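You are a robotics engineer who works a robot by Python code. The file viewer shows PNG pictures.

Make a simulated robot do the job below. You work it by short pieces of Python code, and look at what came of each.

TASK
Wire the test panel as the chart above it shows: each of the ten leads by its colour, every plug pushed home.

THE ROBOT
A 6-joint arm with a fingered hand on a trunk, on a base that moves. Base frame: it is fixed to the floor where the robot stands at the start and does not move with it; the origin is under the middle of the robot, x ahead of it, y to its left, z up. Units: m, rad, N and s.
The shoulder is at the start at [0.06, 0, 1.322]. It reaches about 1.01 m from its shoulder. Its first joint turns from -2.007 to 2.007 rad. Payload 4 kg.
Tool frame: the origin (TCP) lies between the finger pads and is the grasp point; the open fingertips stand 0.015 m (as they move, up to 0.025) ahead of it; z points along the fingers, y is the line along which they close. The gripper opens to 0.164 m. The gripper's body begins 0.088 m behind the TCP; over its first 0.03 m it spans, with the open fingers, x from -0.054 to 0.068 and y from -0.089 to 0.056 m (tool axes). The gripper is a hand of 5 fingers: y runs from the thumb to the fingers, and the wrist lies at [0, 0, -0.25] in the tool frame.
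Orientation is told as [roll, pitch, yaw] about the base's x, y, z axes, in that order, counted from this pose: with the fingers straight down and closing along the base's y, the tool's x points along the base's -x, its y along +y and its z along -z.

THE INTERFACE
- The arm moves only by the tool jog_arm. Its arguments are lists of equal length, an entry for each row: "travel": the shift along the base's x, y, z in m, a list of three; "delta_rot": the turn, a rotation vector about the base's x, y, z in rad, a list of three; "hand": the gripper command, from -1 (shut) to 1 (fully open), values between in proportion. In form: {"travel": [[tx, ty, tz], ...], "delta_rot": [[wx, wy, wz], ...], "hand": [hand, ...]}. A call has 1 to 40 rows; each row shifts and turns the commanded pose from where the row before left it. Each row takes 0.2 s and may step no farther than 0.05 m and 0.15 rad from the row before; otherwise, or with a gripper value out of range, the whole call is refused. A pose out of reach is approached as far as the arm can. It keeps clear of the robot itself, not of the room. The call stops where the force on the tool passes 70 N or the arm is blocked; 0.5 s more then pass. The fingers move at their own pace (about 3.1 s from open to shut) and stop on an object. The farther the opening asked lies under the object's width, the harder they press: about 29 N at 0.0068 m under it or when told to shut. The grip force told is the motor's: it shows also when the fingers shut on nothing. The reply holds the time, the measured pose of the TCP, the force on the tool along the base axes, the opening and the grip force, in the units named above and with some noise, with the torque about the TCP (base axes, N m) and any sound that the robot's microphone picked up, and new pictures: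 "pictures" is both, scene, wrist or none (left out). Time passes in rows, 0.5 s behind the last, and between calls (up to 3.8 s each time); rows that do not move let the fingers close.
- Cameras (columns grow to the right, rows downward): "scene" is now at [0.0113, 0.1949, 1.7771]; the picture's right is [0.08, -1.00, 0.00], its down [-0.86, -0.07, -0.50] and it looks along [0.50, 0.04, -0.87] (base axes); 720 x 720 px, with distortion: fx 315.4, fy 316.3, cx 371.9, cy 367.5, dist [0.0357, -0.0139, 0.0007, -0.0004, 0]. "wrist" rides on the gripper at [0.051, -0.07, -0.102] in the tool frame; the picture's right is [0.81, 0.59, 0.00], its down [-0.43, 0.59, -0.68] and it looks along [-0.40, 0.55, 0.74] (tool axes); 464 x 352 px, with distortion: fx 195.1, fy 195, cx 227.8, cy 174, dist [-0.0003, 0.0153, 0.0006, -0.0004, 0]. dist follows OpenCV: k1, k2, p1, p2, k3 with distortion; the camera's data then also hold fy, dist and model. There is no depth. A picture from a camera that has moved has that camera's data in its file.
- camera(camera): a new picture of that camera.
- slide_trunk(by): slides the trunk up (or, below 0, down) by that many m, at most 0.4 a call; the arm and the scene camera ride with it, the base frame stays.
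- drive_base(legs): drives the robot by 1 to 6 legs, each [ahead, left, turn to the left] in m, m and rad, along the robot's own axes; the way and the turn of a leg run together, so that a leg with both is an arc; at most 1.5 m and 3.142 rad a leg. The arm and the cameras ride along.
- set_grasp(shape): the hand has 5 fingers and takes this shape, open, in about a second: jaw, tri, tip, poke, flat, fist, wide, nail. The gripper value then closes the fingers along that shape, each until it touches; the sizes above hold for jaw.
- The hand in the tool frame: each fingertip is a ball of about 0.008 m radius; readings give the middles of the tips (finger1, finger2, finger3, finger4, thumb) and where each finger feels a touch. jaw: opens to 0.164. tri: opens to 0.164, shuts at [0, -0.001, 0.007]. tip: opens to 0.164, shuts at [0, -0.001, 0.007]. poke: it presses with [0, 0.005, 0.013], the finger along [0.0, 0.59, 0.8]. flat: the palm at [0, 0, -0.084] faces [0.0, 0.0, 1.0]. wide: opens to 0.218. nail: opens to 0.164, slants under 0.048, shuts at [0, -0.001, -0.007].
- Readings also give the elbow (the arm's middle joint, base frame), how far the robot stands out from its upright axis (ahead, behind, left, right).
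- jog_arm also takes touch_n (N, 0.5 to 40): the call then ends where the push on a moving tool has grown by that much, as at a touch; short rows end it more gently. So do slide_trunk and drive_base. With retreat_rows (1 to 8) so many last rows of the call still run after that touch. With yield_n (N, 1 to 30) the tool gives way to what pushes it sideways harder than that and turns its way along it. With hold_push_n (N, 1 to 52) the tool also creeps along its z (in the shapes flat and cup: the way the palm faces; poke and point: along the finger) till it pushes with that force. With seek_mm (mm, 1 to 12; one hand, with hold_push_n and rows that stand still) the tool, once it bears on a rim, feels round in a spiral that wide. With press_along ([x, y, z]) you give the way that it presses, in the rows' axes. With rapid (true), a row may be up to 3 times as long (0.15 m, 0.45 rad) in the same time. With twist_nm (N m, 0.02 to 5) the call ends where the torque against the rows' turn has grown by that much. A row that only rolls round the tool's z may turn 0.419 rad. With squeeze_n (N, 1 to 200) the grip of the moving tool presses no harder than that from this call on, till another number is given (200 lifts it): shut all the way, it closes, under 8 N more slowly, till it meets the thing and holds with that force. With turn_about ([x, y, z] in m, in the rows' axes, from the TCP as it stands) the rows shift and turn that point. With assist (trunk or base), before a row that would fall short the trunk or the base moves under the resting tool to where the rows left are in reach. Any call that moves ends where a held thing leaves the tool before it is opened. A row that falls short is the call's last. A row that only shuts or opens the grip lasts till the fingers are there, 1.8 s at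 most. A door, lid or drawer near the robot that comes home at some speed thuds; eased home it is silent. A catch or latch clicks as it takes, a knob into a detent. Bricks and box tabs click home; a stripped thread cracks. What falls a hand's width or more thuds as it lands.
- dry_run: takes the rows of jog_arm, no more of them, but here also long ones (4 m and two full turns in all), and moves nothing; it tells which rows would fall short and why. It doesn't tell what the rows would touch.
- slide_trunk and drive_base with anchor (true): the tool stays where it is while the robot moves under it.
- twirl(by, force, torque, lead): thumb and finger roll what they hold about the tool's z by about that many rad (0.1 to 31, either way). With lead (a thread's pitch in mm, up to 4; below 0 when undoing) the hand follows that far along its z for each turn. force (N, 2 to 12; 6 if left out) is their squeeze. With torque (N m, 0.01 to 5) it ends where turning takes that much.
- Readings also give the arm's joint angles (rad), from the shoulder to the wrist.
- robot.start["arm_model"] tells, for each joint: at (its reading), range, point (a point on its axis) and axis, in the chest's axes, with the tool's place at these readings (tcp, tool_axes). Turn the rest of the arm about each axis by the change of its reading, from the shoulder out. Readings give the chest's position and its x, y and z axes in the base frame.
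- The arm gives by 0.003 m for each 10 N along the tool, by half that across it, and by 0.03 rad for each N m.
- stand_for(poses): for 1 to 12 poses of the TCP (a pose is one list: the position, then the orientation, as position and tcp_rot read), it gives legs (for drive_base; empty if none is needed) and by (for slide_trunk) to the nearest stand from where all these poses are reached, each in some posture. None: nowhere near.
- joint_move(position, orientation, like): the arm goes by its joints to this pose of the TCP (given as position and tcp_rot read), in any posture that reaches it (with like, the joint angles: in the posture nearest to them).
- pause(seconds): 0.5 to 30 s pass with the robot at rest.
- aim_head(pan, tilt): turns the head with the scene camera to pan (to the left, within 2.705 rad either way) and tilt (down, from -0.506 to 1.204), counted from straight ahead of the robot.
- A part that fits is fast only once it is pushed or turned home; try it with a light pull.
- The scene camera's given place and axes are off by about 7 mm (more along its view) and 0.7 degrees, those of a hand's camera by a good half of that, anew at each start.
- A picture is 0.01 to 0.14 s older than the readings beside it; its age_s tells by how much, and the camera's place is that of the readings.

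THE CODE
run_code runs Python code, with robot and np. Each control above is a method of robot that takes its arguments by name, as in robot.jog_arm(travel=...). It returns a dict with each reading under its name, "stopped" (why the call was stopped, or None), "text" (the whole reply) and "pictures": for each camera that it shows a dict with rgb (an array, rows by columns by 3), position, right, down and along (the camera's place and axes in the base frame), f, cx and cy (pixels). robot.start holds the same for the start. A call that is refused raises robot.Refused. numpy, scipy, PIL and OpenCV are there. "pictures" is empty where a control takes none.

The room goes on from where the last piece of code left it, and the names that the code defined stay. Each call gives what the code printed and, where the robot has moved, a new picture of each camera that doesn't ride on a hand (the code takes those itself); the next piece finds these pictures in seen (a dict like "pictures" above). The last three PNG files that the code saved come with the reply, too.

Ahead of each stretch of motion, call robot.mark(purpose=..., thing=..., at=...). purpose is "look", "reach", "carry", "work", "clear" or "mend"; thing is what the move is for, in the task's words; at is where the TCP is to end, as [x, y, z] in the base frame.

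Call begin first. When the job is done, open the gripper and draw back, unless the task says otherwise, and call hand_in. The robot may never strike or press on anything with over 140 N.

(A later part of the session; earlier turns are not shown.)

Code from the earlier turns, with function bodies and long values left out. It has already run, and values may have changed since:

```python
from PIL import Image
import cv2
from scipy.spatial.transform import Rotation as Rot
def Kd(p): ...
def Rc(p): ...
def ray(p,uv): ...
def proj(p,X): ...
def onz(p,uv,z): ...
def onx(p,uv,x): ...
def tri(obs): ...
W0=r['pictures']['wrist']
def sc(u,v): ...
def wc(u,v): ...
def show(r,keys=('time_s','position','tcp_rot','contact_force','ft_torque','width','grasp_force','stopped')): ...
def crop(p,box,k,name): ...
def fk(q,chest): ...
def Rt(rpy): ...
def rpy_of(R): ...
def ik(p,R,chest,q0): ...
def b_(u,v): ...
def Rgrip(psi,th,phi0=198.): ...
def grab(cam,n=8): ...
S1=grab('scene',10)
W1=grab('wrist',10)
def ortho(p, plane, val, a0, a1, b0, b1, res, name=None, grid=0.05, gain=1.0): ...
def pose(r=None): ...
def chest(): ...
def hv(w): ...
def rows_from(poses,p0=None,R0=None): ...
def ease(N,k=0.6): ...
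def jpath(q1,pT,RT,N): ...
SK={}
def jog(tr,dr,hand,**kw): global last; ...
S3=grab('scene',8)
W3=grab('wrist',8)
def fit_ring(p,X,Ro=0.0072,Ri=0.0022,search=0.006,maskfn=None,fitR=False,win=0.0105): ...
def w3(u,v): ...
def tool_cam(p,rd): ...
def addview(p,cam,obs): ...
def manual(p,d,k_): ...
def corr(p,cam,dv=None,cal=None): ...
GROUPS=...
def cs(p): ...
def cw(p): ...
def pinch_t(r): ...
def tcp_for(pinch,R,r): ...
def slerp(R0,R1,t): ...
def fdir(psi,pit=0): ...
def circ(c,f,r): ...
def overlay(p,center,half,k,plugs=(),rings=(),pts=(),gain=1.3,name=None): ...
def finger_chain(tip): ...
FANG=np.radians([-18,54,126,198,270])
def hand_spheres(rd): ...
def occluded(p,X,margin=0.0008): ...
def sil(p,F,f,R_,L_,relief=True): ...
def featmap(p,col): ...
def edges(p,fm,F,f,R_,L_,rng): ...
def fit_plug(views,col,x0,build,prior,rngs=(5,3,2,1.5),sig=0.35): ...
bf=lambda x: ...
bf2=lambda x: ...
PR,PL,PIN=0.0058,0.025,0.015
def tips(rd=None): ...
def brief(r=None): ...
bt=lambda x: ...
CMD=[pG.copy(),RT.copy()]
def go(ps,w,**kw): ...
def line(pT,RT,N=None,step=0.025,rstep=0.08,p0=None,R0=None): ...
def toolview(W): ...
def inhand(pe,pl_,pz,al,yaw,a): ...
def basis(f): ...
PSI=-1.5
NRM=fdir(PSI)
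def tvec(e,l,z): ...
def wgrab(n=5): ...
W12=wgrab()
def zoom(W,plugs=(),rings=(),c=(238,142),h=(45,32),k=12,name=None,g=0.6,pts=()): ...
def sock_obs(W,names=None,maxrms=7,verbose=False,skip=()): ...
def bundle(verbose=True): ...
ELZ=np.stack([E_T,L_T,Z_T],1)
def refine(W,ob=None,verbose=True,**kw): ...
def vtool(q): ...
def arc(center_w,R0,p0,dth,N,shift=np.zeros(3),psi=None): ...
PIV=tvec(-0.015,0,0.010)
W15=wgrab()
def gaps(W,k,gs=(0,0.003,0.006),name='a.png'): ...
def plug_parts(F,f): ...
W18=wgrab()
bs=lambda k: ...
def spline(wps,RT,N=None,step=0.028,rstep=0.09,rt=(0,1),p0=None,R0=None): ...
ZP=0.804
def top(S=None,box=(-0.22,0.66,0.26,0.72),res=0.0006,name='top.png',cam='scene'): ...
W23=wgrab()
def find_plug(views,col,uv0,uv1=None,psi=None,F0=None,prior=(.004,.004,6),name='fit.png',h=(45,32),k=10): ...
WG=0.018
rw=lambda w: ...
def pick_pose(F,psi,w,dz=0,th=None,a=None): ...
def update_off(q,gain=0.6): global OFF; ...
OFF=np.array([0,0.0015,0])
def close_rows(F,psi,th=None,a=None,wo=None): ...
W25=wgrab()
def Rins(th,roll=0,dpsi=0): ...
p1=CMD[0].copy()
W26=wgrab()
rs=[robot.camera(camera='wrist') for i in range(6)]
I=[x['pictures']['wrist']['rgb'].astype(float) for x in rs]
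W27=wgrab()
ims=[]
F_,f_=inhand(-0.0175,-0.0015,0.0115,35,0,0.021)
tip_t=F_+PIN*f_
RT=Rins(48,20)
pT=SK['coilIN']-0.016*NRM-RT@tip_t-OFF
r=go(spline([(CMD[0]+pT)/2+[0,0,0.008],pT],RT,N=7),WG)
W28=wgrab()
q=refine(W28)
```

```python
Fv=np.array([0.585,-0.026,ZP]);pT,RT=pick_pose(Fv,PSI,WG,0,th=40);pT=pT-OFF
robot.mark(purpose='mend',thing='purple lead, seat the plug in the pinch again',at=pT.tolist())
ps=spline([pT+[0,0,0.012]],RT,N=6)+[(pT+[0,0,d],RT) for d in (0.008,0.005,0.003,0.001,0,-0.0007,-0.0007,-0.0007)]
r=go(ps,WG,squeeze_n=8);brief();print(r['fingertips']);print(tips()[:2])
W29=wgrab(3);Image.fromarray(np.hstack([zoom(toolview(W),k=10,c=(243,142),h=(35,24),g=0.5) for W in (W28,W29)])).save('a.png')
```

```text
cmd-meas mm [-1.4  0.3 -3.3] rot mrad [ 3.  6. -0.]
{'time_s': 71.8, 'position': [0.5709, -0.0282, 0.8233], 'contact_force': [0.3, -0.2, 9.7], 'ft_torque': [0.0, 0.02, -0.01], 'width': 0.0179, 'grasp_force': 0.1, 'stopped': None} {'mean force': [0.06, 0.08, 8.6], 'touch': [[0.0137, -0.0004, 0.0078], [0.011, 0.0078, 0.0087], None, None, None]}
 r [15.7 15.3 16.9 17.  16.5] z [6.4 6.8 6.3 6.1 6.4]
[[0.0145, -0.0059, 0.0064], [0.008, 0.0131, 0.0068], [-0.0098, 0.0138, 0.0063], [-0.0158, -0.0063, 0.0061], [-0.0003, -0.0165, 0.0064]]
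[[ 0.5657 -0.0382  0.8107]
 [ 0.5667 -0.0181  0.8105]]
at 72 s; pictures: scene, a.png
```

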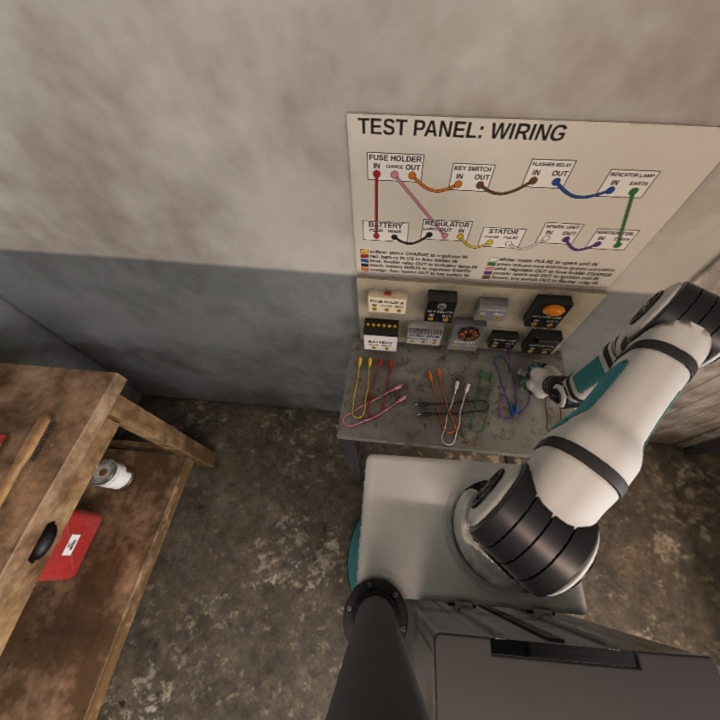

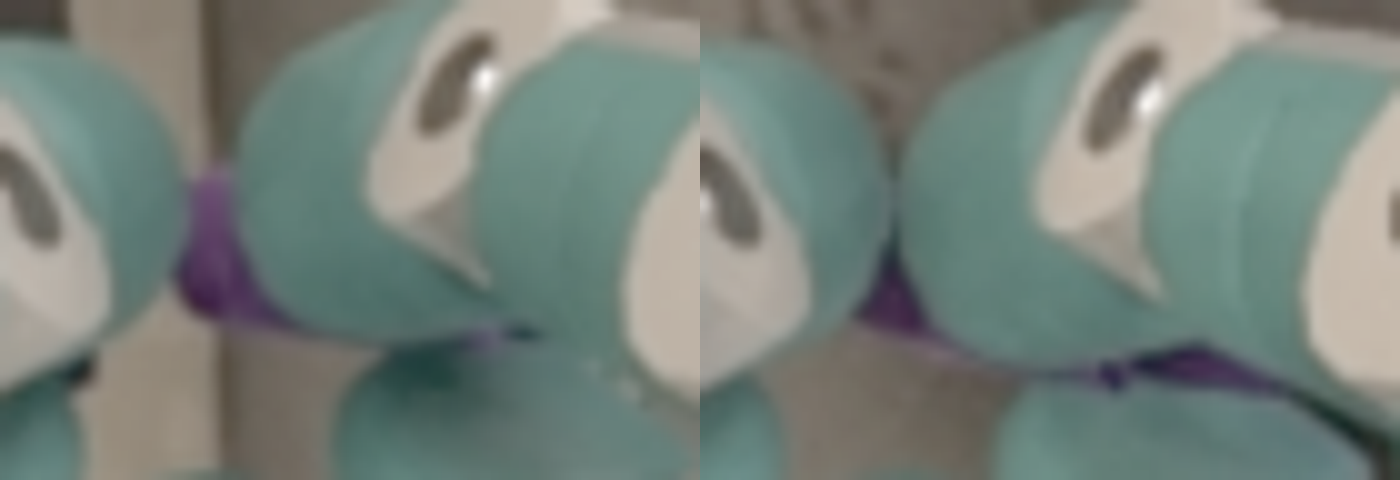

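```python
F_,f_=inhand(-0.0175,-0.0015,0.0115,41,0,0.023);tip_t=F_+PIN*f_
RT=Rins(53,20);pT=SK['coilIN']-0.012*NRM-RT@tip_t-OFF
robot.mark(purpose='carry',thing='purple lead to ignition coil IN',at=pT.tolist())
r=go(spline([CMD[0]+[0,0,0.025],pT],RT,N=8,rt=(0.2,1)),WG);brief();print(r['fingertips'])
W30=wgrab();q=refine(W30);update_off(q)
def ih(W,params,name='a.png'):
    ims=[]
    for pe,pl_,pz,al,a in params:
        F_,f_=inhand(pe,pl_,pz,al,0,a);ims.append(zoom(toolview(W),[(F_,f_)],k=10,c=(243,142),h=(35,24),g=0.5));print('tip',(F_+PIN*f_)@ELZ)
    while len(ims)<3: ims.append(ims[-1])
    ims.append(zoom(toolview(W),k=10,c=(243,142),h=(35,24),g=0.5))
    Image.fromarray(np.vstack([np.hstack(ims[:2]),np.hstack(ims[2:4])])).save(name)
ih(W30,[(-0.0175,-0.0015,0.0115,41,0.023),(-0.0175,-0.0015,0.0115,38,0.022),(-0.018,-0.0015,0.0125,38,0.022)])
```

```text
cmd-meas mm [ 0.6 -1.8  0.9] rot mrad [1. 1. 5.]
{'time_s': 74.0, 'position': [0.5971, -0.0207, 0.8662], 'contact_force': [-0.6, -0.1, -0.6], 'ft_torque': [-0.03, 0.0, -0.02], 'width': 0.0179, 'grasp_force': 0.1, 'stopped': None} {'touch': [[0.0151, 0.0001, 0.0111], [0.0121, 0.009, 0.0112], None, None, None]}
 r [16.3 16.3 16.9 17.  16.5] z [5.9 6.4 6.3 6.1 6.4]
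[[0.015, -0.0063, 0.0059], [0.0095, 0.0132, 0.0064], [-0.0098, 0.0138, 0.0063], [-0.0158, -0.0063, 0.0061], [-0.0003, -0.0165, 0.0064]]
refine ['lampIN', 'coilE'] [ 1.3  0.4  0.9 -0.3  0.4  0.4] max res 0.7
vis-cmd [-1.2  2.1 -1.7] OFF [-0.8  2.2 -0.9]
tip [ 0.0112 -0.0015  0.0364]
tip [ 0.0117 -0.0015  0.0343]
tip [ 0.0112 -0.0015  0.0353]
at 74 s; pictures: scene, a.png
```

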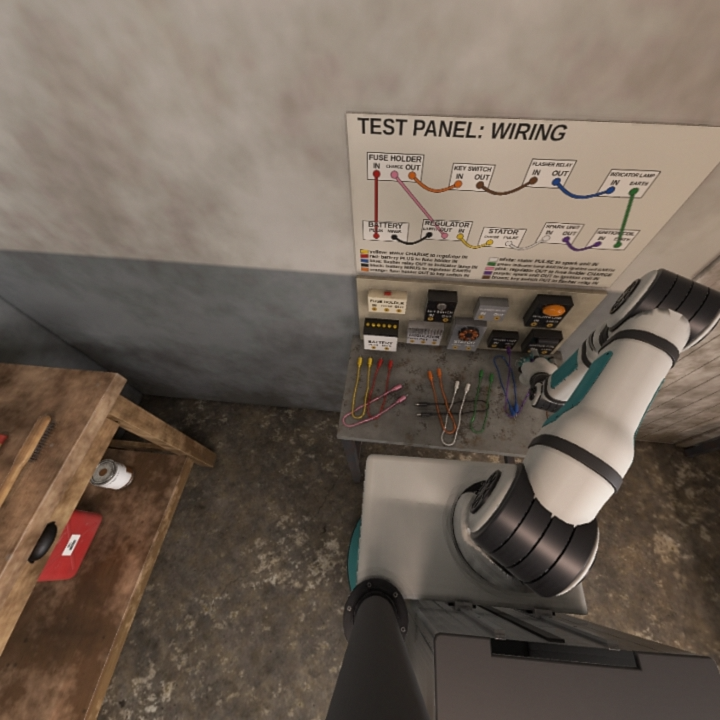

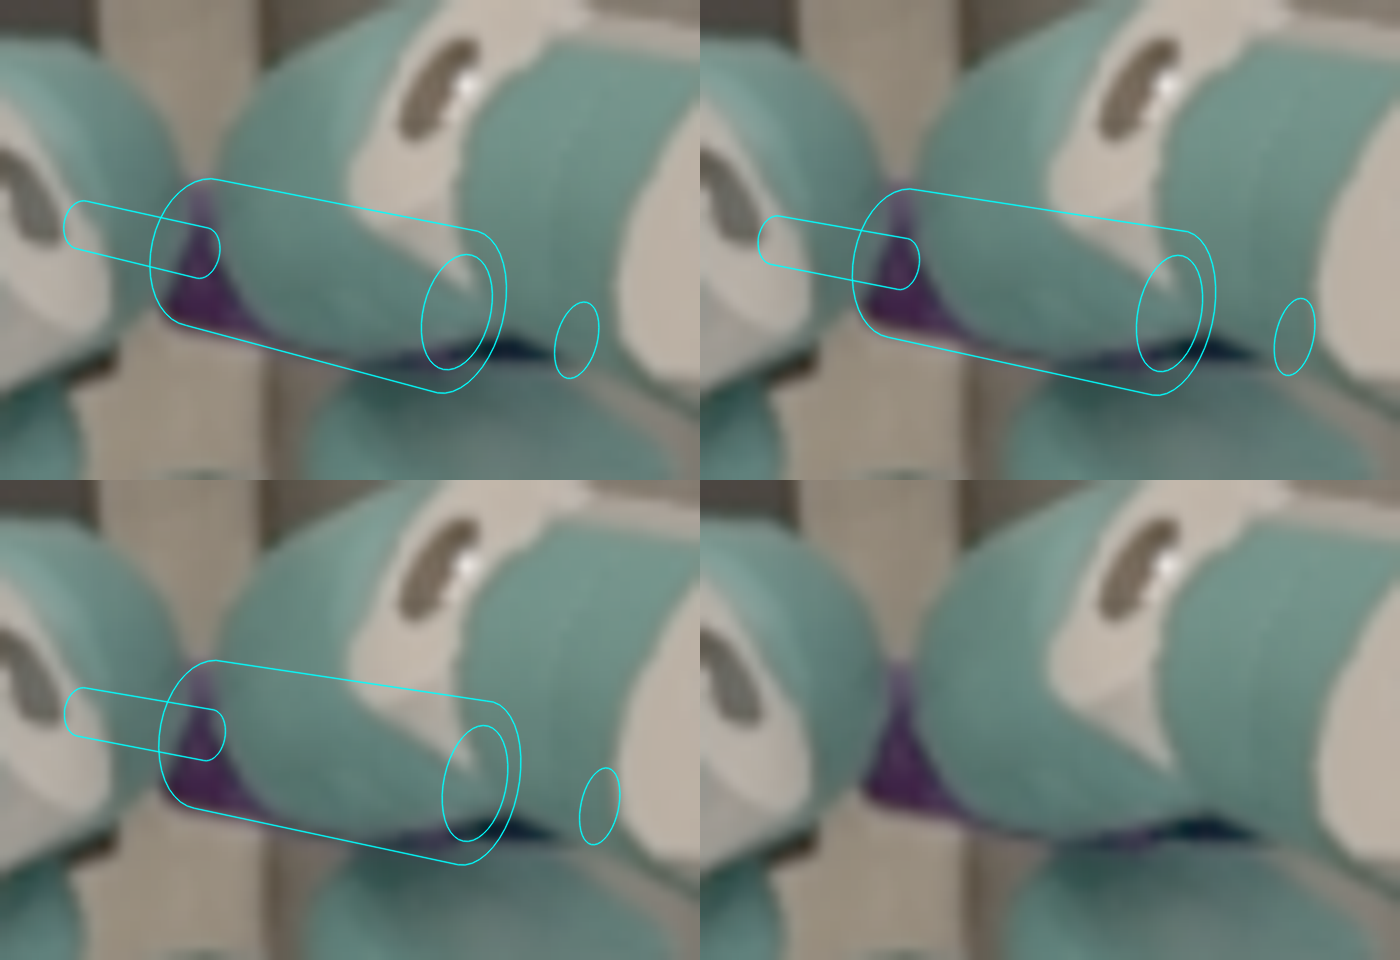

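```python
def aim(q,k,tip_t,RT,back):
    """commanded position that puts the tip `back` before socket k at rotation RT"""
    P,R=vtool(q);off=P-CMD[0];dR=R@CMD[1].T
    return SK[k]-back*NRM-dR@RT@tip_t-off
tip_t=tvec(0.0117,-0.0015,0.0353);RT=Rins(50,20)
p1=aim(W30['q'],'coilIN',tip_t,RT,0.004);print((p1-CMD[0])*1e3)
robot.mark(purpose='work',thing='purple plug into ignition coil IN',at=(p1+0.008*NRM).tolist())
r=go(line(p1,RT,N=3)+[(p1+s_*NRM,RT) for s_ in np.arange(0.001,0.0081,0.001)],WG,touch_n=2.0);brief()
W31=wgrab();q=refine(W31);P,R=vtool(q);print('tip to socket',(SK['coilIN']-(P+R@tip_t))*1e3,(CMD[0]-p1)*1e3)
Image.fromarray(np.hstack([zoom(W['q'],rings=[SK['coilIN']],k=10,c=(235,142),h=(35,24),g=0.5) for W in (W30,W31)])).save('a.png')
```

```text
[10.3554  0.4176  2.5326]
   cmd-meas mm [ 0.5 -1.9  0.1] rot mrad [-3.  4. -5.]
{'time_s': 76.7, 'position': [0.6155, -0.0204, 0.8695], 'contact_force': [-1.2, 0.9, 0.4], 'ft_torque': [-0.03, 0.0, 0.02], 'width': 0.0182, 'grasp_force': 0.1, 'stopped': None} {'touch': [[0.0165, -0.0004, 0.0115], [0.014, 0.0098, 0.012], None, None, None]}
 r [17.3 17.5 16.9 17.  16.5] z [5.6 5.4 6.3 6.1 6.4]
refine ['coilE'] [ 0.8  0.3  0.2 -0.1  0.2  0.1] max res 0.3
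tip to socket [-4.4964 -0.6524 -0.2367] [ 7.9973 -0.2094  0.    ]
at 77 s; pictures: scene, a.png
```

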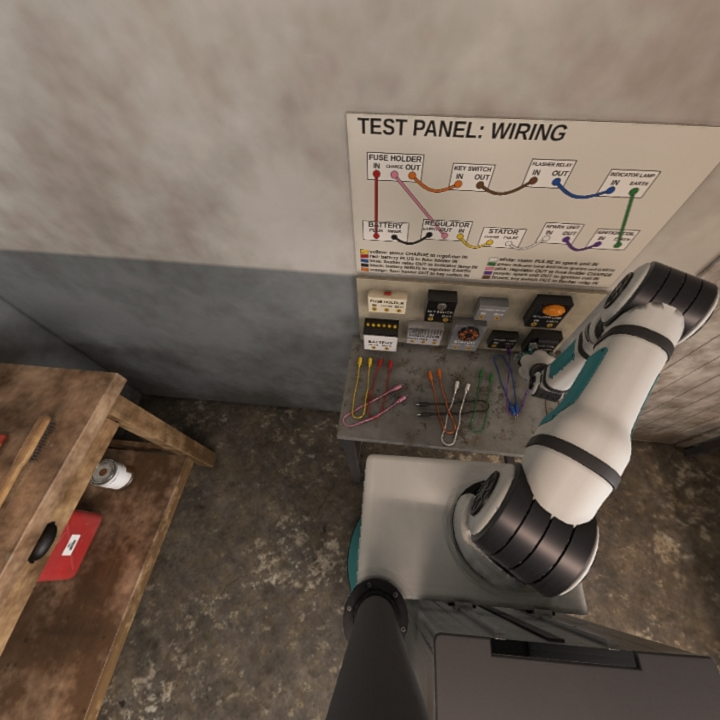

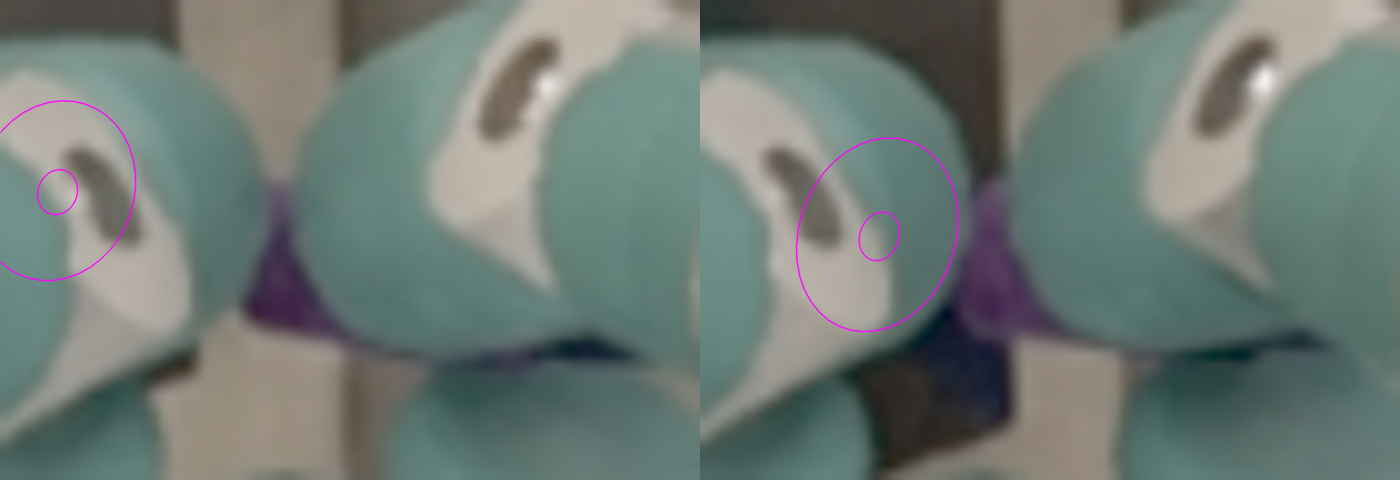

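```python
def pivot_rows(th0,th1,roll,shift_up,shift_f,N,p0=None,R0=None,lat=0):
    p0=CMD[0] if p0 is None else p0;R0=CMD[1] if R0 is None else R0
    Q=Rot.from_rotvec(-np.radians(roll)*NRM).as_matrix();up=Q@[0,0,1.];lf=np.cross(up,NRM)
    c=p0+R0@PIV;out=[]
    for t in np.arange(1,N+1)/N:
        R=slerp(R0,Rins(th1,roll),t);out.append((c+t*(shift_up*up+shift_f*NRM+lat*lf)-R@PIV,R))
    return out
ps=pivot_rows(50,58,20,0.010,0.0,6)
r=go(ps+[ps[-1]]*2,WG,touch_n=6);brief()
W32=wgrab();q=refine(W32);P,R=vtool(q);print('socket in tool',(R.T@(SK['coilIN']-P))@ELZ*1e3)
gaps(W32,'coilIN',(0.008,0.012,0.015));zoom(q,name='b.png',g=0.5);
```

```text
cmd-meas mm [-0.9 -1.2  1.4] rot mrad [-2.  8.  1.]
{'time_s': 79.3, 'position': [0.6145, -0.0176, 0.8777], 'contact_force': [-0.4, 0.4, -1.0], 'ft_torque': [0.01, 0.01, -0.04], 'width': 0.0182, 'grasp_force': 0.1, 'stopped': None} {'mean force': [-0.49, 0.11, -0.52], 'touch': [[0.0167, 0.0003, 0.0117], [0.0141, 0.0095, 0.0145], None, None, None]}
 r [16.  17.4 16.9 17.  16.5] z [5.7 6.7 6.3 6.1 6.4]
refine ['lampIN', 'coilE'] [ 2.6  0.4  1.  -0.1  0.6  0.1] max res 0.4
socket in tool [-3.4293 -2.4254 39.1835]
at 79 s; pictures: scene, a.png, b.png
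```

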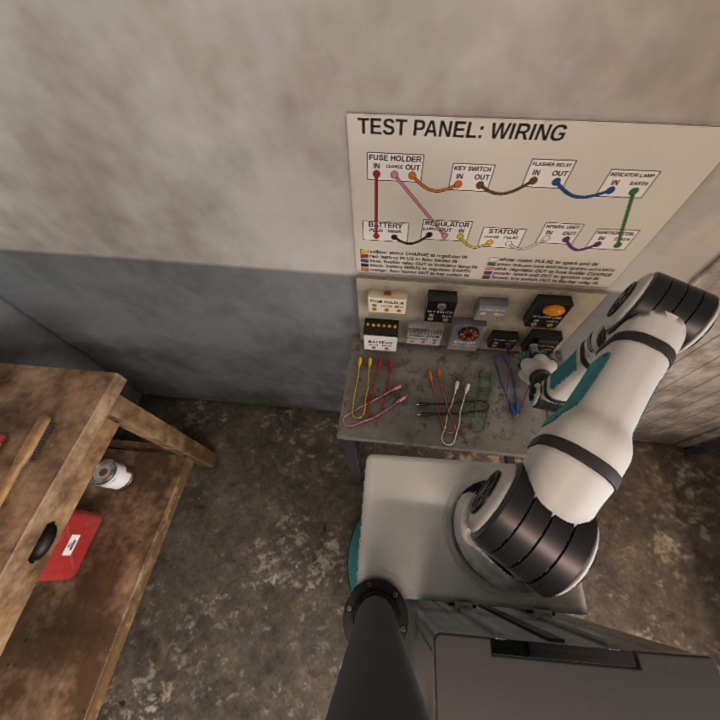

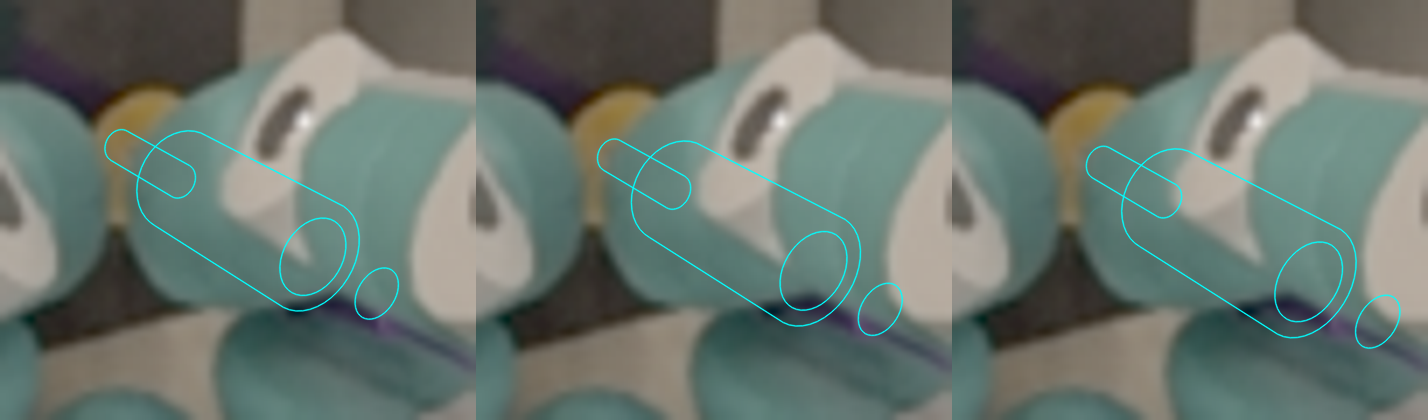

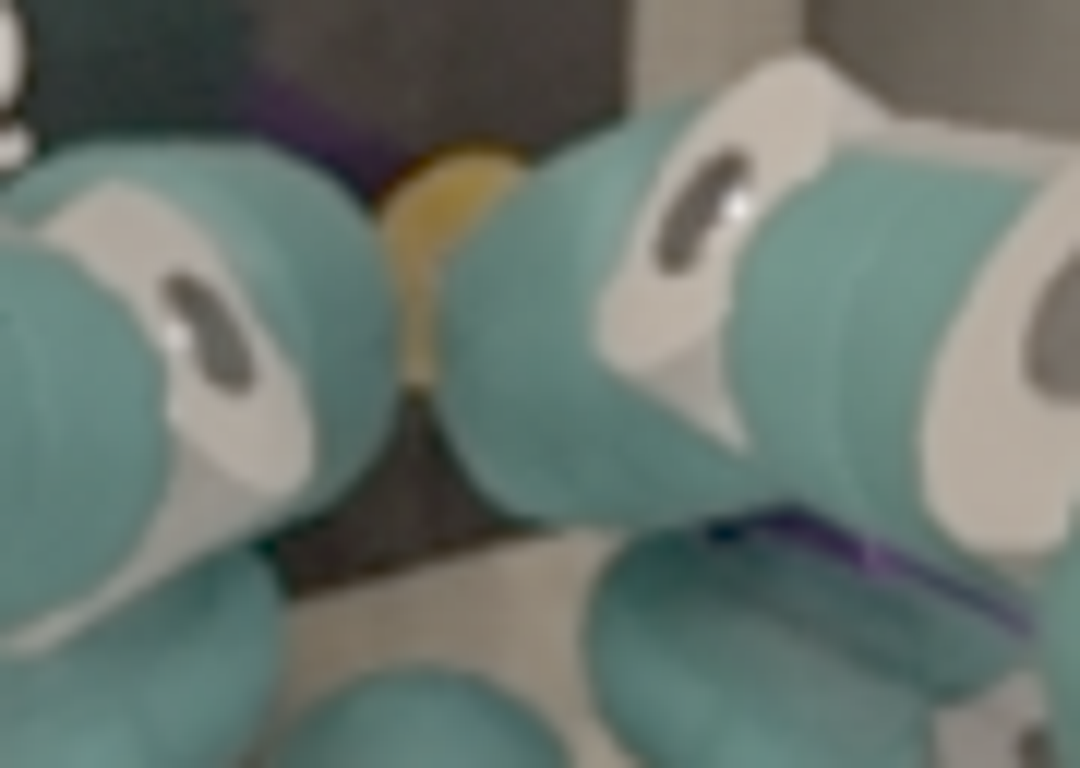

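```python
ps=pivot_rows(58,67,20,-0.002,0.010,8,lat=-0.001)
r=go(ps+[ps[-1]]*2,WG,touch_n=8);brief()
W33=wgrab();q=refine(W33);P,R=vtool(q);print('socket in tool',(R.T@(SK['coilIN']-P))@ELZ*1e3)
gaps(W33,'coilIN',(0.003,0.006,0.009));overlay(q,(232,176),(232,176),3,name='b.png');
```

```text
cmd-meas mm [ 0.8 -1.1 -0.8] rot mrad [-1. -1. -0.]
{'time_s': 81.6, 'position': [0.62, -0.0196, 0.8781], 'contact_force': [0.6, -0.7, 0.7], 'ft_torque': [-0.01, -0.01, 0.01], 'width': 0.0181, 'grasp_force': 0.0, 'stopped': None} {'mean force': [-0.16, -0.13, 0.3]}
 r [16.7 17.2 16.9 17.  16.5] z [6.8 6.4 6.3 6.1 6.4]
refine ['lampE', 'coilE'] [ 0.3 -0.4  0.6  0.1  0.2  0.1] max res 0.2
socket in tool [-10.8907  -0.0771  31.7746]
at 82 s; pictures: scene, a.png, b.png
```

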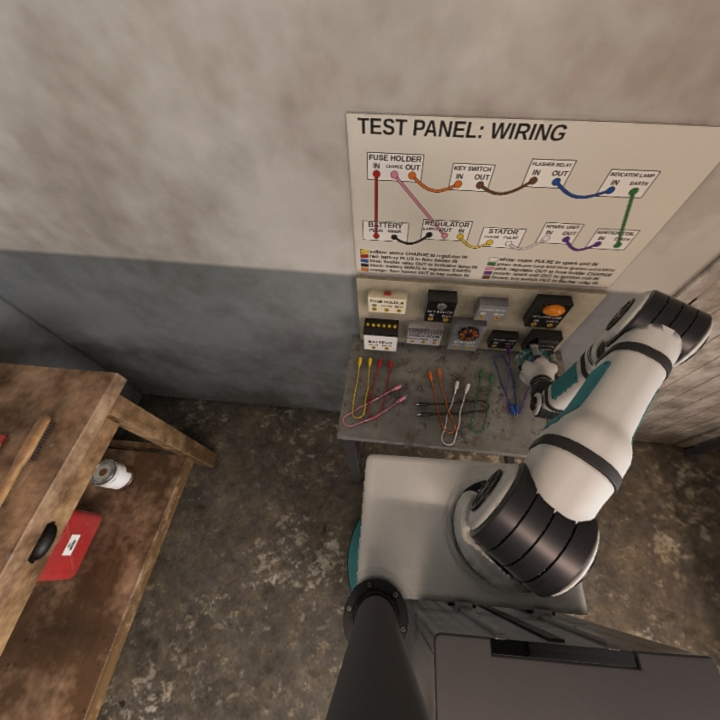

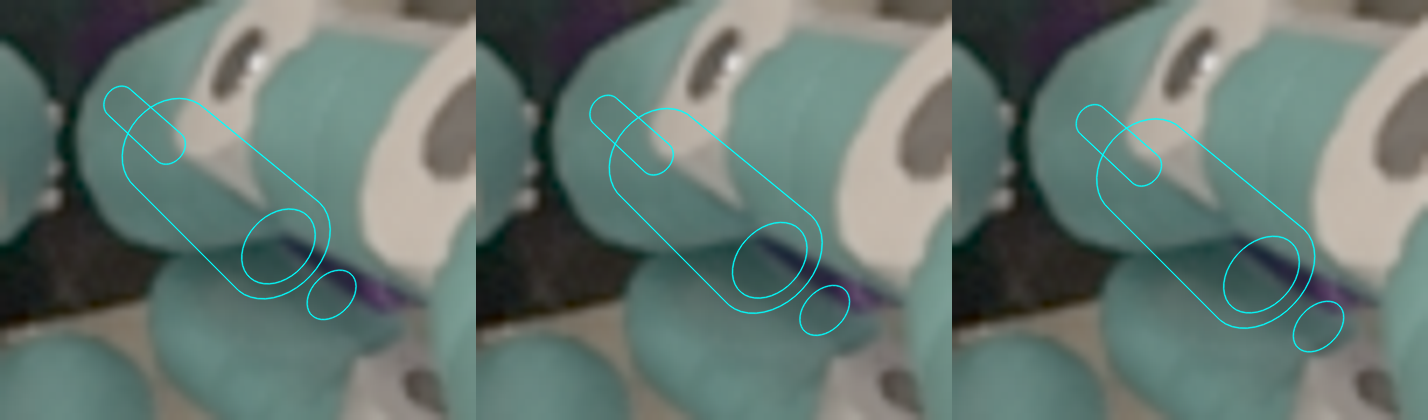

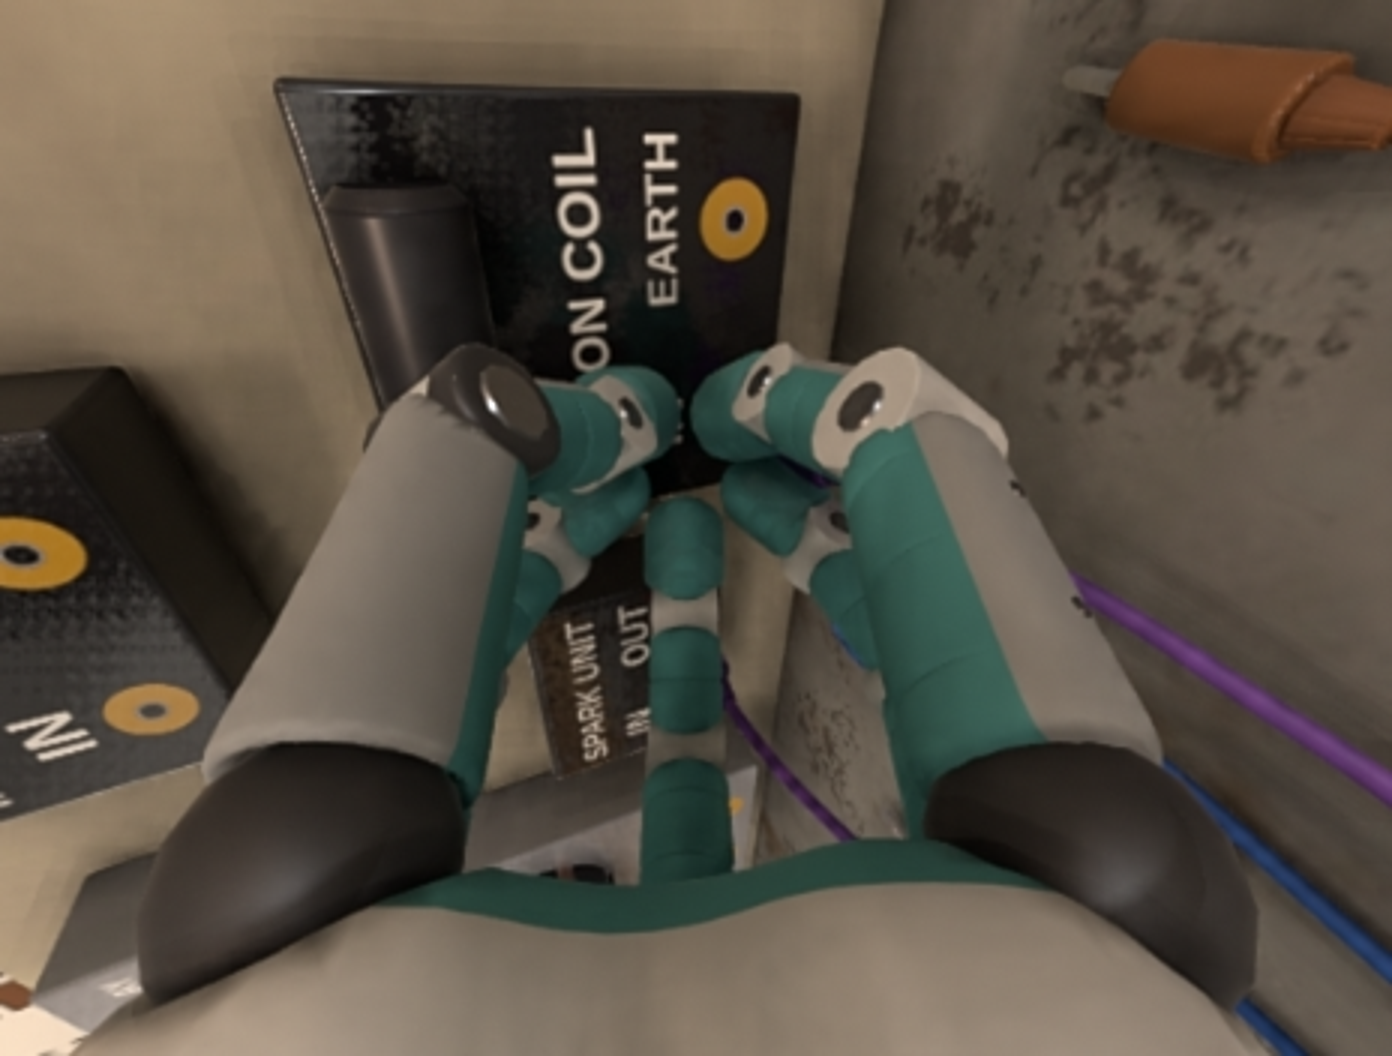

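```python
R1=Rins(68,20)
p1=aim(W33['q'],'coilIN',tvec(-0.0122,0,0.007),R1,0.045)+[0,0,0.002]
robot.mark(purpose='work',thing='push purple plug home in ignition coil IN',at=p1.tolist())
r=go([(CMD[0]-0.002*NRM,CMD[1])]+line(p1,R1,N=4,p0=CMD[0]-0.002*NRM,R0=CMD[1]),[0.03,0.038,0.038,0.038,0.038]);brief()
W34=wgrab();q=refine(W34)
def fit_in(q,k,col,g0=0.006,name='a.png'):
    o=fit_plug([q],col,[g0,0,2],bs(k),[.004,1.5,5]);print('gap,yaw,pitch',o)
    F_,f_=bs(k)(o[0])[:2];zoom(q,[(F_,f_)],c=proj(q,SK[k]-0.02*NRM),h=(40,32),k=10,name=name);return o[0]
fit_in(q,'coilIN','purple',0.008)
```

```text
cmd-meas mm [ 1.7 -1.4 -0.5] rot mrad [-5. -1. -2.]
{'time_s': 82.9, 'position': [0.5971, -0.0217, 0.8718], 'contact_force': [0.9, 0.1, -0.1], 'ft_torque': [0.01, 0.02, 0.0], 'width': 0.0373, 'grasp_force': 0.2, 'stopped': None} {}
 r [28.3 27.5 27.2 26.5 26.5] z [5.4 5.6 6.1 7.  6.3]
refine ['lampE', 'coilE'] [ 2.8  0.  -0.   0.   0.5  0.2] max res 0.8
gap,yaw,pitch (array([ 0.0057, -0.0006, -8.5499]), array([0.0007, 1.4924, 1.0461]), [10], 0.35)
at 83 s; pictures: scene, a.png
```

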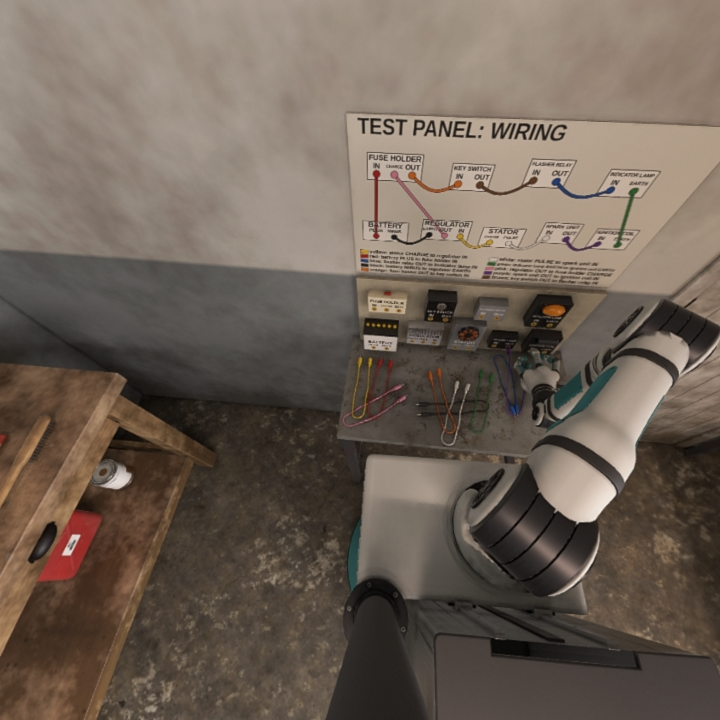

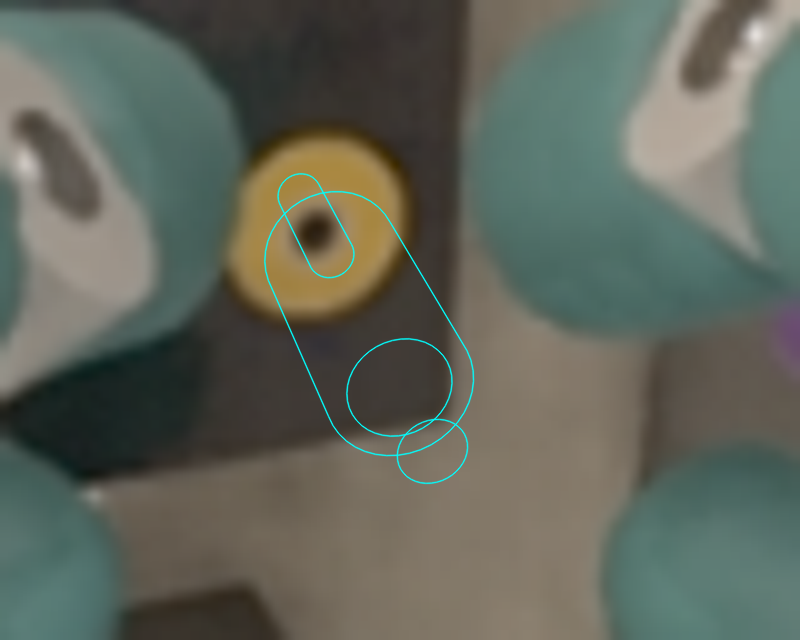

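```python
W35=wgrab();q=refine(W35);overlay(q,(232,176),(232,176),3,name='a.png');S8,_=top(box=(-0.2,0.25,0.28,0.68),res=0.0005)
```

```text
refine ['lampE', 'coilE'] [ 2.8  0.  -0.   0.   0.5  0.2] max res 0.8
at 83 s; pictures: a.png, top.png
```

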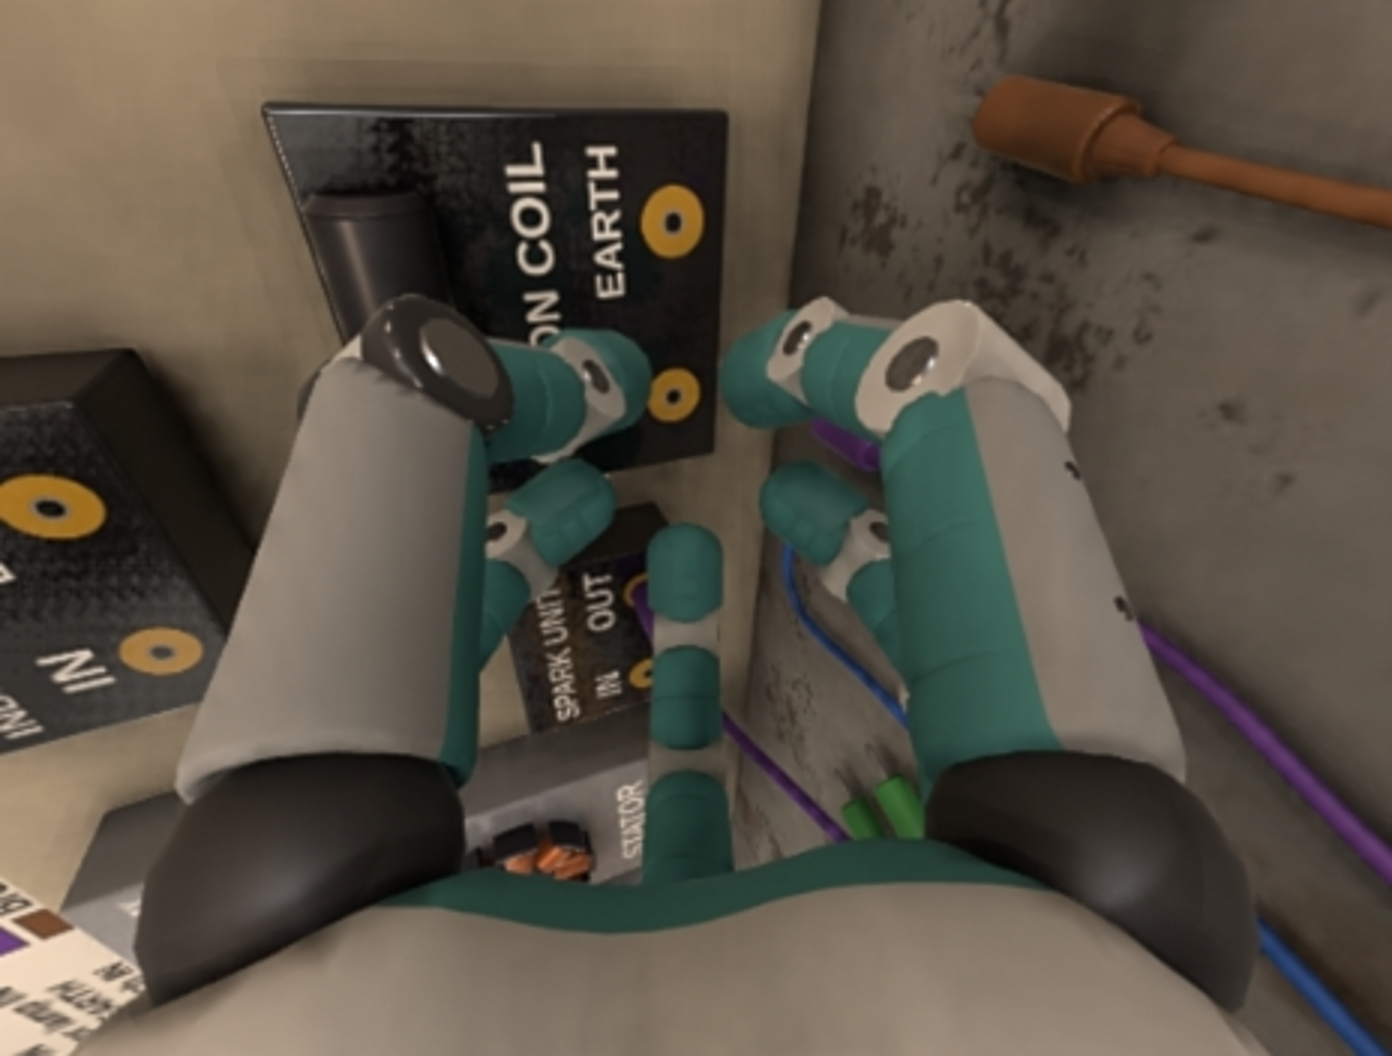

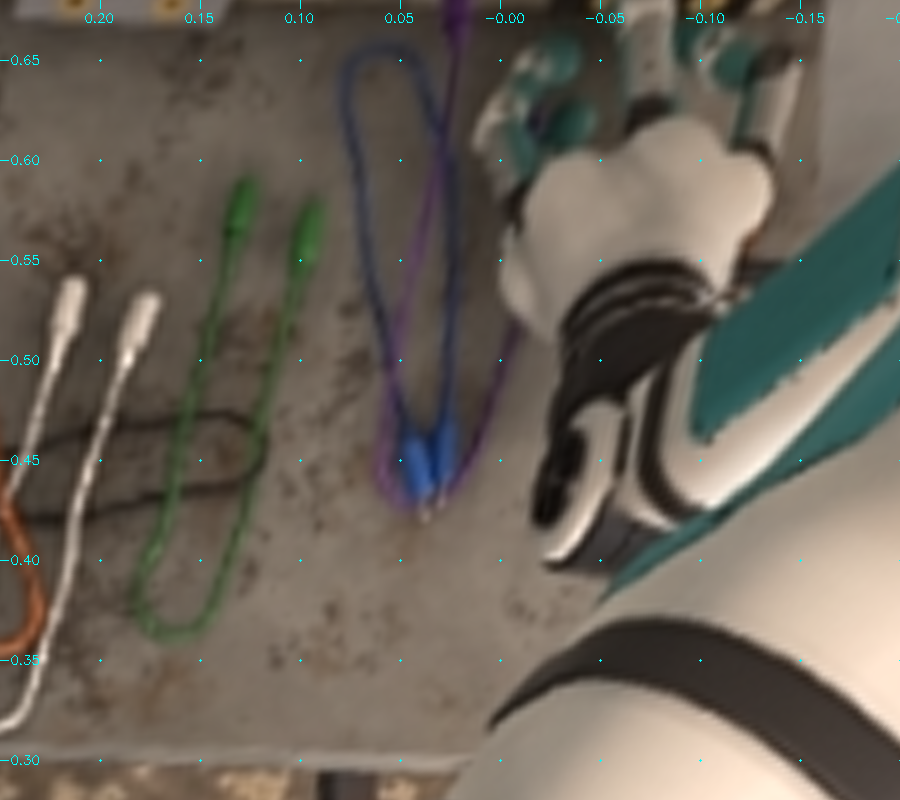

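```python
for W in (W15,W18,W23,W28,W30,W33,W34):
    ob=dict(W['ob'])
    if W is W34: ob['coilIN']=(fit_ring(cw(W),SK['coilIN'],Ro=0.008,Ri=0.002,search=0.003)[0],0.2)
    for k in ('lampIN',):
        if W in (W33,W34) if False else (W is W33 or W is W34): ob[k]=(fit_ring(cw(W),SK[k],Ro=0.008,Ri=0.002,search=0.003)[0],0.3)
    addview(W,'wrist',ob)
import time;t0=time.time();bundle();print(time.time()-t0)
q=refine(W35);update_off(q,1.0)
F,psi=find_plug([q],'purple',None,psi=-8,F0=onz(q,w3(815,420),ZP),prior=(.005,.005,8))
```

```text
cal {'scene': array([-0.0006,  0.0034,  0.0104,  0.0032, -0.0003,  0.0082]), 'wrist': array([-0.0005,  0.0012,  0.001 ,  0.0032,  0.0009, -0.0005])} yaw -0.030826090734881333 cost 46.00815287821302 386 sd wrist [0.5259 0.5738 1.5343 1.7332 1.7663 1.7019]
[[-0.1296  0.0413 -0.0094  0.4089 -0.1163  0.2745]
 [ 0.0713  0.0533  0.0399 -0.1794  0.1002 -0.1453]
 [ 0.0325  0.0311  0.0787 -0.1539  0.0097  0.0368]
 [ 0.2285 -0.1515 -0.6891  0.1306 -0.0455  0.3266]
 [-0.1203 -0.0581 -0.2828  0.1741 -0.1253  0.1816]
 [-0.0281 -0.0386 -0.3671  0.4193 -0.0509 -0.3609]
 [-0.9275  0.0021  0.0543 -0.3508 -0.4923  0.4572]
 [-0.4193  0.5877 -0.6518 -0.282  -0.3651 -0.1411]
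 [-0.3234 -0.3832  0.8048  0.2927  0.2227 -0.4239]
 [-0.289   0.7977  0.1099 -0.1947 -0.0516 -0.2618]
 [-0.1589 -0.671  -0.9203  0.3986  0.1893 -0.4491]
 [ 0.4527  0.7757  0.4105 -0.4824  0.2319  0.0426]
 [ 0.2371  0.3277  0.8457 -0.0414  0.0779  0.0992]
 [ 0.4536  0.484   0.5359 -0.3903  0.1177  0.5081]
 [-0.4081 -0.5134  0.3978  0.2198  0.064  -0.2624]
 [ 2.1473 -0.1219 -0.3353 -0.0108  0.3536  0.2335]]
fuseIN [0.6627 0.5089 1.0141] [1.9878 1.3878 2.0776]
fuseCH [0.6615 0.4708 1.0141] [1.9694 1.3912 2.0784]
fuseOUT [0.6604 0.4329 1.0141] [1.9579 1.3834 2.0781]
keyIN [0.6469 0.3346 1.0004] [1.2808 1.2283 1.0931]
keyOUT [0.6455 0.2886 1.0004] [1.2672 1.2192 1.089 ]
flIN [0.6503 0.1845 1.0157] [1.0093 1.1584 0.704 ]
flOUT [0.6489 0.1385 1.0157] [1.0156 1.156  0.7023]
lampIN [0.6455 0.0248 1.0009] [1.0127 1.1298 0.6521]
lampE [ 0.6441 -0.0212  1.0009] [1.037  1.1281 0.6578]
batP [0.6339 0.5094 0.8414] [1.501  1.4098 1.5459]
batM [0.6325 0.4634 0.8413] [1.4846 1.3993 1.5457]
regE [0.6605 0.3756 0.8573] [1.1712 1.2837 0.8536]
regOUT [0.6594 0.3376 0.8573] [1.1576 1.2888 0.8553]
regIN [0.6582 0.2997 0.8573] [1.157  1.2822 0.853 ]
stCH [0.654  0.224  0.8435] [1.1429 1.2094 0.7204]
stPU [0.6526 0.178  0.8435] [1.1501 1.2036 0.7191]
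spIN [0.6543 0.0973 0.8656] [1.1381 1.1521 0.6415]
spOUT [0.6529 0.0512 0.8656] [1.1587 1.1486 0.6446]
coilIN [ 0.6468 -0.0258  0.8558] [1.2315 1.1345 0.6757]
coilE [ 0.6453 -0.0718  0.8559] [1.2555 1.1361 0.6832]
{'regOUT': [-0.6, 0.3], 'regIN': [0.2, -0.9]}
{'batP': [-0.1, 0.6]}
{}
{'batP': [-1.2, -0.2]}
{}
{'batP': [2.4, -0.5]}
{}
{}
{}
{}
{}
{}
{}
{}
{}
{}
4.754359006881714
refine ['lampE', 'coilE'] [ 2.  -0.2 -0.2  0.1  0.4  0.1] max res 0.7
vis-cmd [-0.3  1.3 -0.6] OFF [-0.3  1.3 -0.6]
plug purple [ 0.6416 -0.0115  0.804 ] -0.1 sd [0.001  0.0003 1.2741] ([12], 0.07)
at 83 s; pictures: fit.png
```

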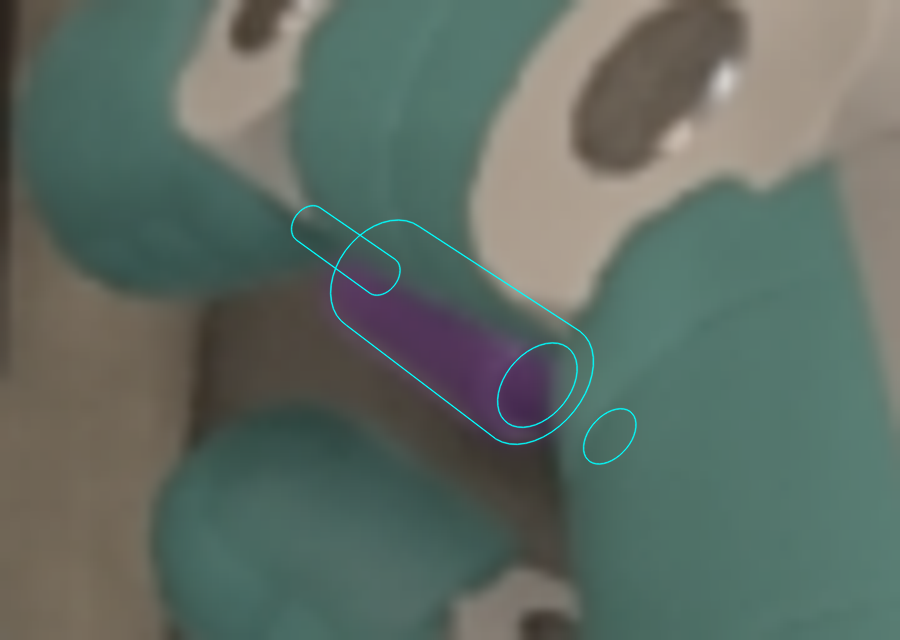

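```python
print('barrel right end',tri([(cw(W28),w3(272,226)),(cw(W33),w3(393,200)),(cw(W35),w3(368,206)),(cw(W26),w3(283,452))]))
print('barrel left end',tri([(cw(W12),w3(247,258)),(cw(W15),w3(320,245)),(cw(W3),w3(495,372)),(cw(W18),w3(325,225))]))
def s5(u,v): return np.array([440+(u+.5)/5-.5,280+(v+.5)/5-.5])
print('dome',tri([(cs(S1),b_(966,161)),(cs(S3),s5(569,152)),(cw(W1),wc(428,482))]))
print('stator',tri([(cs(S1),b_(648,273)),(cs(S3),s5(143,276)),(cw(W23),w3(620,765))]))
print('key',tri([(cs(S1),b_(483,143)),(cw(W0),wc(22,287))]))
DIM=dict(fuseIN=(0.019,0.055),keyIN=(0.017,0.085),flIN=(0.018,0.054),lampIN=(0.023,0.097),batP=(0.034,0.078),regE=(0.019,0.077),stCH=(0.027,0.13),spIN=(0.018,0.049),coilIN=(0.024,0.085))
```

```text
barrel right end (array([ 0.6363, -0.0786,  0.9239]), [array([2.6, 1.4]), array([-1.3, -1.4]), array([ 1.2, -1.4]), array([-1.2,  1.4])])
barrel left end (array([ 0.6427, -0.0186,  0.9222]), [array([ 1.9, -0.1]), array([-0.9,  1.4]), array([-0.1,  0.1]), array([-0.7, -1.7])])
dome (array([0.6409, 0.0002, 1.0691]), [array([0.1, 0.2]), array([-0.2,  0.2]), array([-0.3,  0.4])])
stator (array([0.6424, 0.2005, 0.9339]), [array([-0.1, -0.1]), array([ 0.2, -0.2]), array([ 0.6, -0. ])])
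key (array([0.6424, 0.3118, 1.0635]), [array([-0.1, -0.1]), array([-0. , -0.1])])
at 83 s; pictures: none, as the robot has not moved
```

```python
def boxes():
    B={}
    for g in GROUPS:
        m,t=DIM[g[0]];a,b=SK[g[0]],SK[g[-1]];x=(a[0]+b[0])/2-0.0005
        B[g[0]]=(np.array([x,b[1]-m,a[2]-0.015]),np.array([0.72,a[1]+m,a[2]+t]))
    B['barrel']=(np.array([0.628,-0.080,0.911]),np.array([0.65,-0.018,0.935]))
    B['dome']=(np.array([0.632,-0.029,1.047]),np.array([0.65,0.030,1.091]))
    B['statorcoil']=(np.array([0.638,0.168,0.900]),np.array([0.66,0.234,0.968]))
    B['keybarrel']=(np.array([0.638,0.298,1.05]),np.array([0.66,0.326,1.077]))
    B['panel']=(np.array([0.683,-0.2,0.7]),np.array([0.9,0.7,2]))
    return B
def spheres(p,R,w):
    r_=rw(w);rd=dict(position=p,tcp_rot=rpy_of(R),fingertips=[[r_*np.cos(a),r_*np.sin(a),0.007] for a in FANG])
    H=hand_spheres(rd);ex=[]
    for a in FANG:
        for z in(-0.1,-0.12): ex.append(np.r_[p+R@[0.038*np.cos(a),0.038*np.sin(a),z],0.02])
    ex.append(np.r_[p+R@[0.051,-0.07,-0.11],0.021])
    for z in(-0.15,-0.18,-0.21,-0.25): ex.append(np.r_[p+R@[0,0,z],0.05])
    return np.vstack([H,ex])
def clear(ps,w,pr=True):
    ws=[w]*len(ps) if np.isscalar(w) else w;B=boxes();best={}
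    for i,((p,R),w_) in enumerate(zip(ps,ws)):
        H=spheres(p+OFF,R,w_)
        for n,(a,b) in B.items():
            d=(np.linalg.norm(np.maximum(np.maximum(a-H[:,:3],H[:,:3]-b),0),axis=1)-H[:,3]).min()
            if d<best.get(n,(1,))[0]: best[n]=(d,i)
        d=(H[:,2]-H[:,3]-0.798).min()
        if d<best.get('table',(1,))[0]: best['table']=(d,i)
    out={n:(round(v[0]*1e3,1),v[1]) for n,v in best.items() if v[0]<0.015}
    if pr: print('clearance mm',out,'of',len(ps))
    return out
RT=Rgrip(0,51);wd=0.008
B0=np.array([0.6190,-0.0115,0.8165]);pT=tcp_for(B0,RT,rw(wd))-OFF
ps=spline([pT+[-0.010,-0.002,0.02],pT+[0,0,0.005]],RT,N=7);ws=[0.028,0.018,0.008,wd,wd,wd,wd]
ps+=[(pT+[0,0,d],RT) for d in np.arange(0.004,-0.0051,-0.001)];ws+=[wd]*10
clear(ps,ws)
robot.mark(purpose='mend',thing='purple lead, slide the fallen plug clear of the panel',at=pT.tolist())
r=go(ps,ws,touch_n=2.5,squeeze_n=4);brief();print(tips()[:2])
W36=wgrab(3);zoom(refine(W36),[(F,fdir(psi))],g=0.5,name='a.png');
```

```text
clearance mm {'coilIN': (np.float64(0.7), 6), 'barrel': (np.float64(6.7), 6), 'table': (np.float64(-0.4), 16)} of 17
   cmd-meas mm [0. 0. 0.] rot mrad [0. 0. 0.]
{'time_s': 87.1, 'position': [0.6199, -0.0118, 0.8286], 'contact_force': [0.1, 0.7, 2.1], 'ft_torque': [-0.01, 0.0, 0.0], 'width': 0.0074, 'grasp_force': 0.1, 'stopped': "stopped in row 16: the force on the tool changed by as much as was asked; the commanded pose now lies on the row's line, as far along as the tool got"} {'touch': [[0.0101, -0.0024, 0.0127], [0.0059, 0.0084, 0.0134], None, None, None], 'stopped in row 16': "the force on the tool changed by as much as was asked; the commanded pose now lies on the row's line, as far along as the tool got"}
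 r [13.2 11.4 12.5 12.4 12.2] z [6.5 6.6 6.8 6.4 6.7]
[[ 0.6182 -0.0193  0.8161]
 [ 0.6197 -0.0042  0.8178]]
refine [] [0. 0. 0. 0. 0. 0.] max res None
at 87 s; pictures: scene, a.png
```

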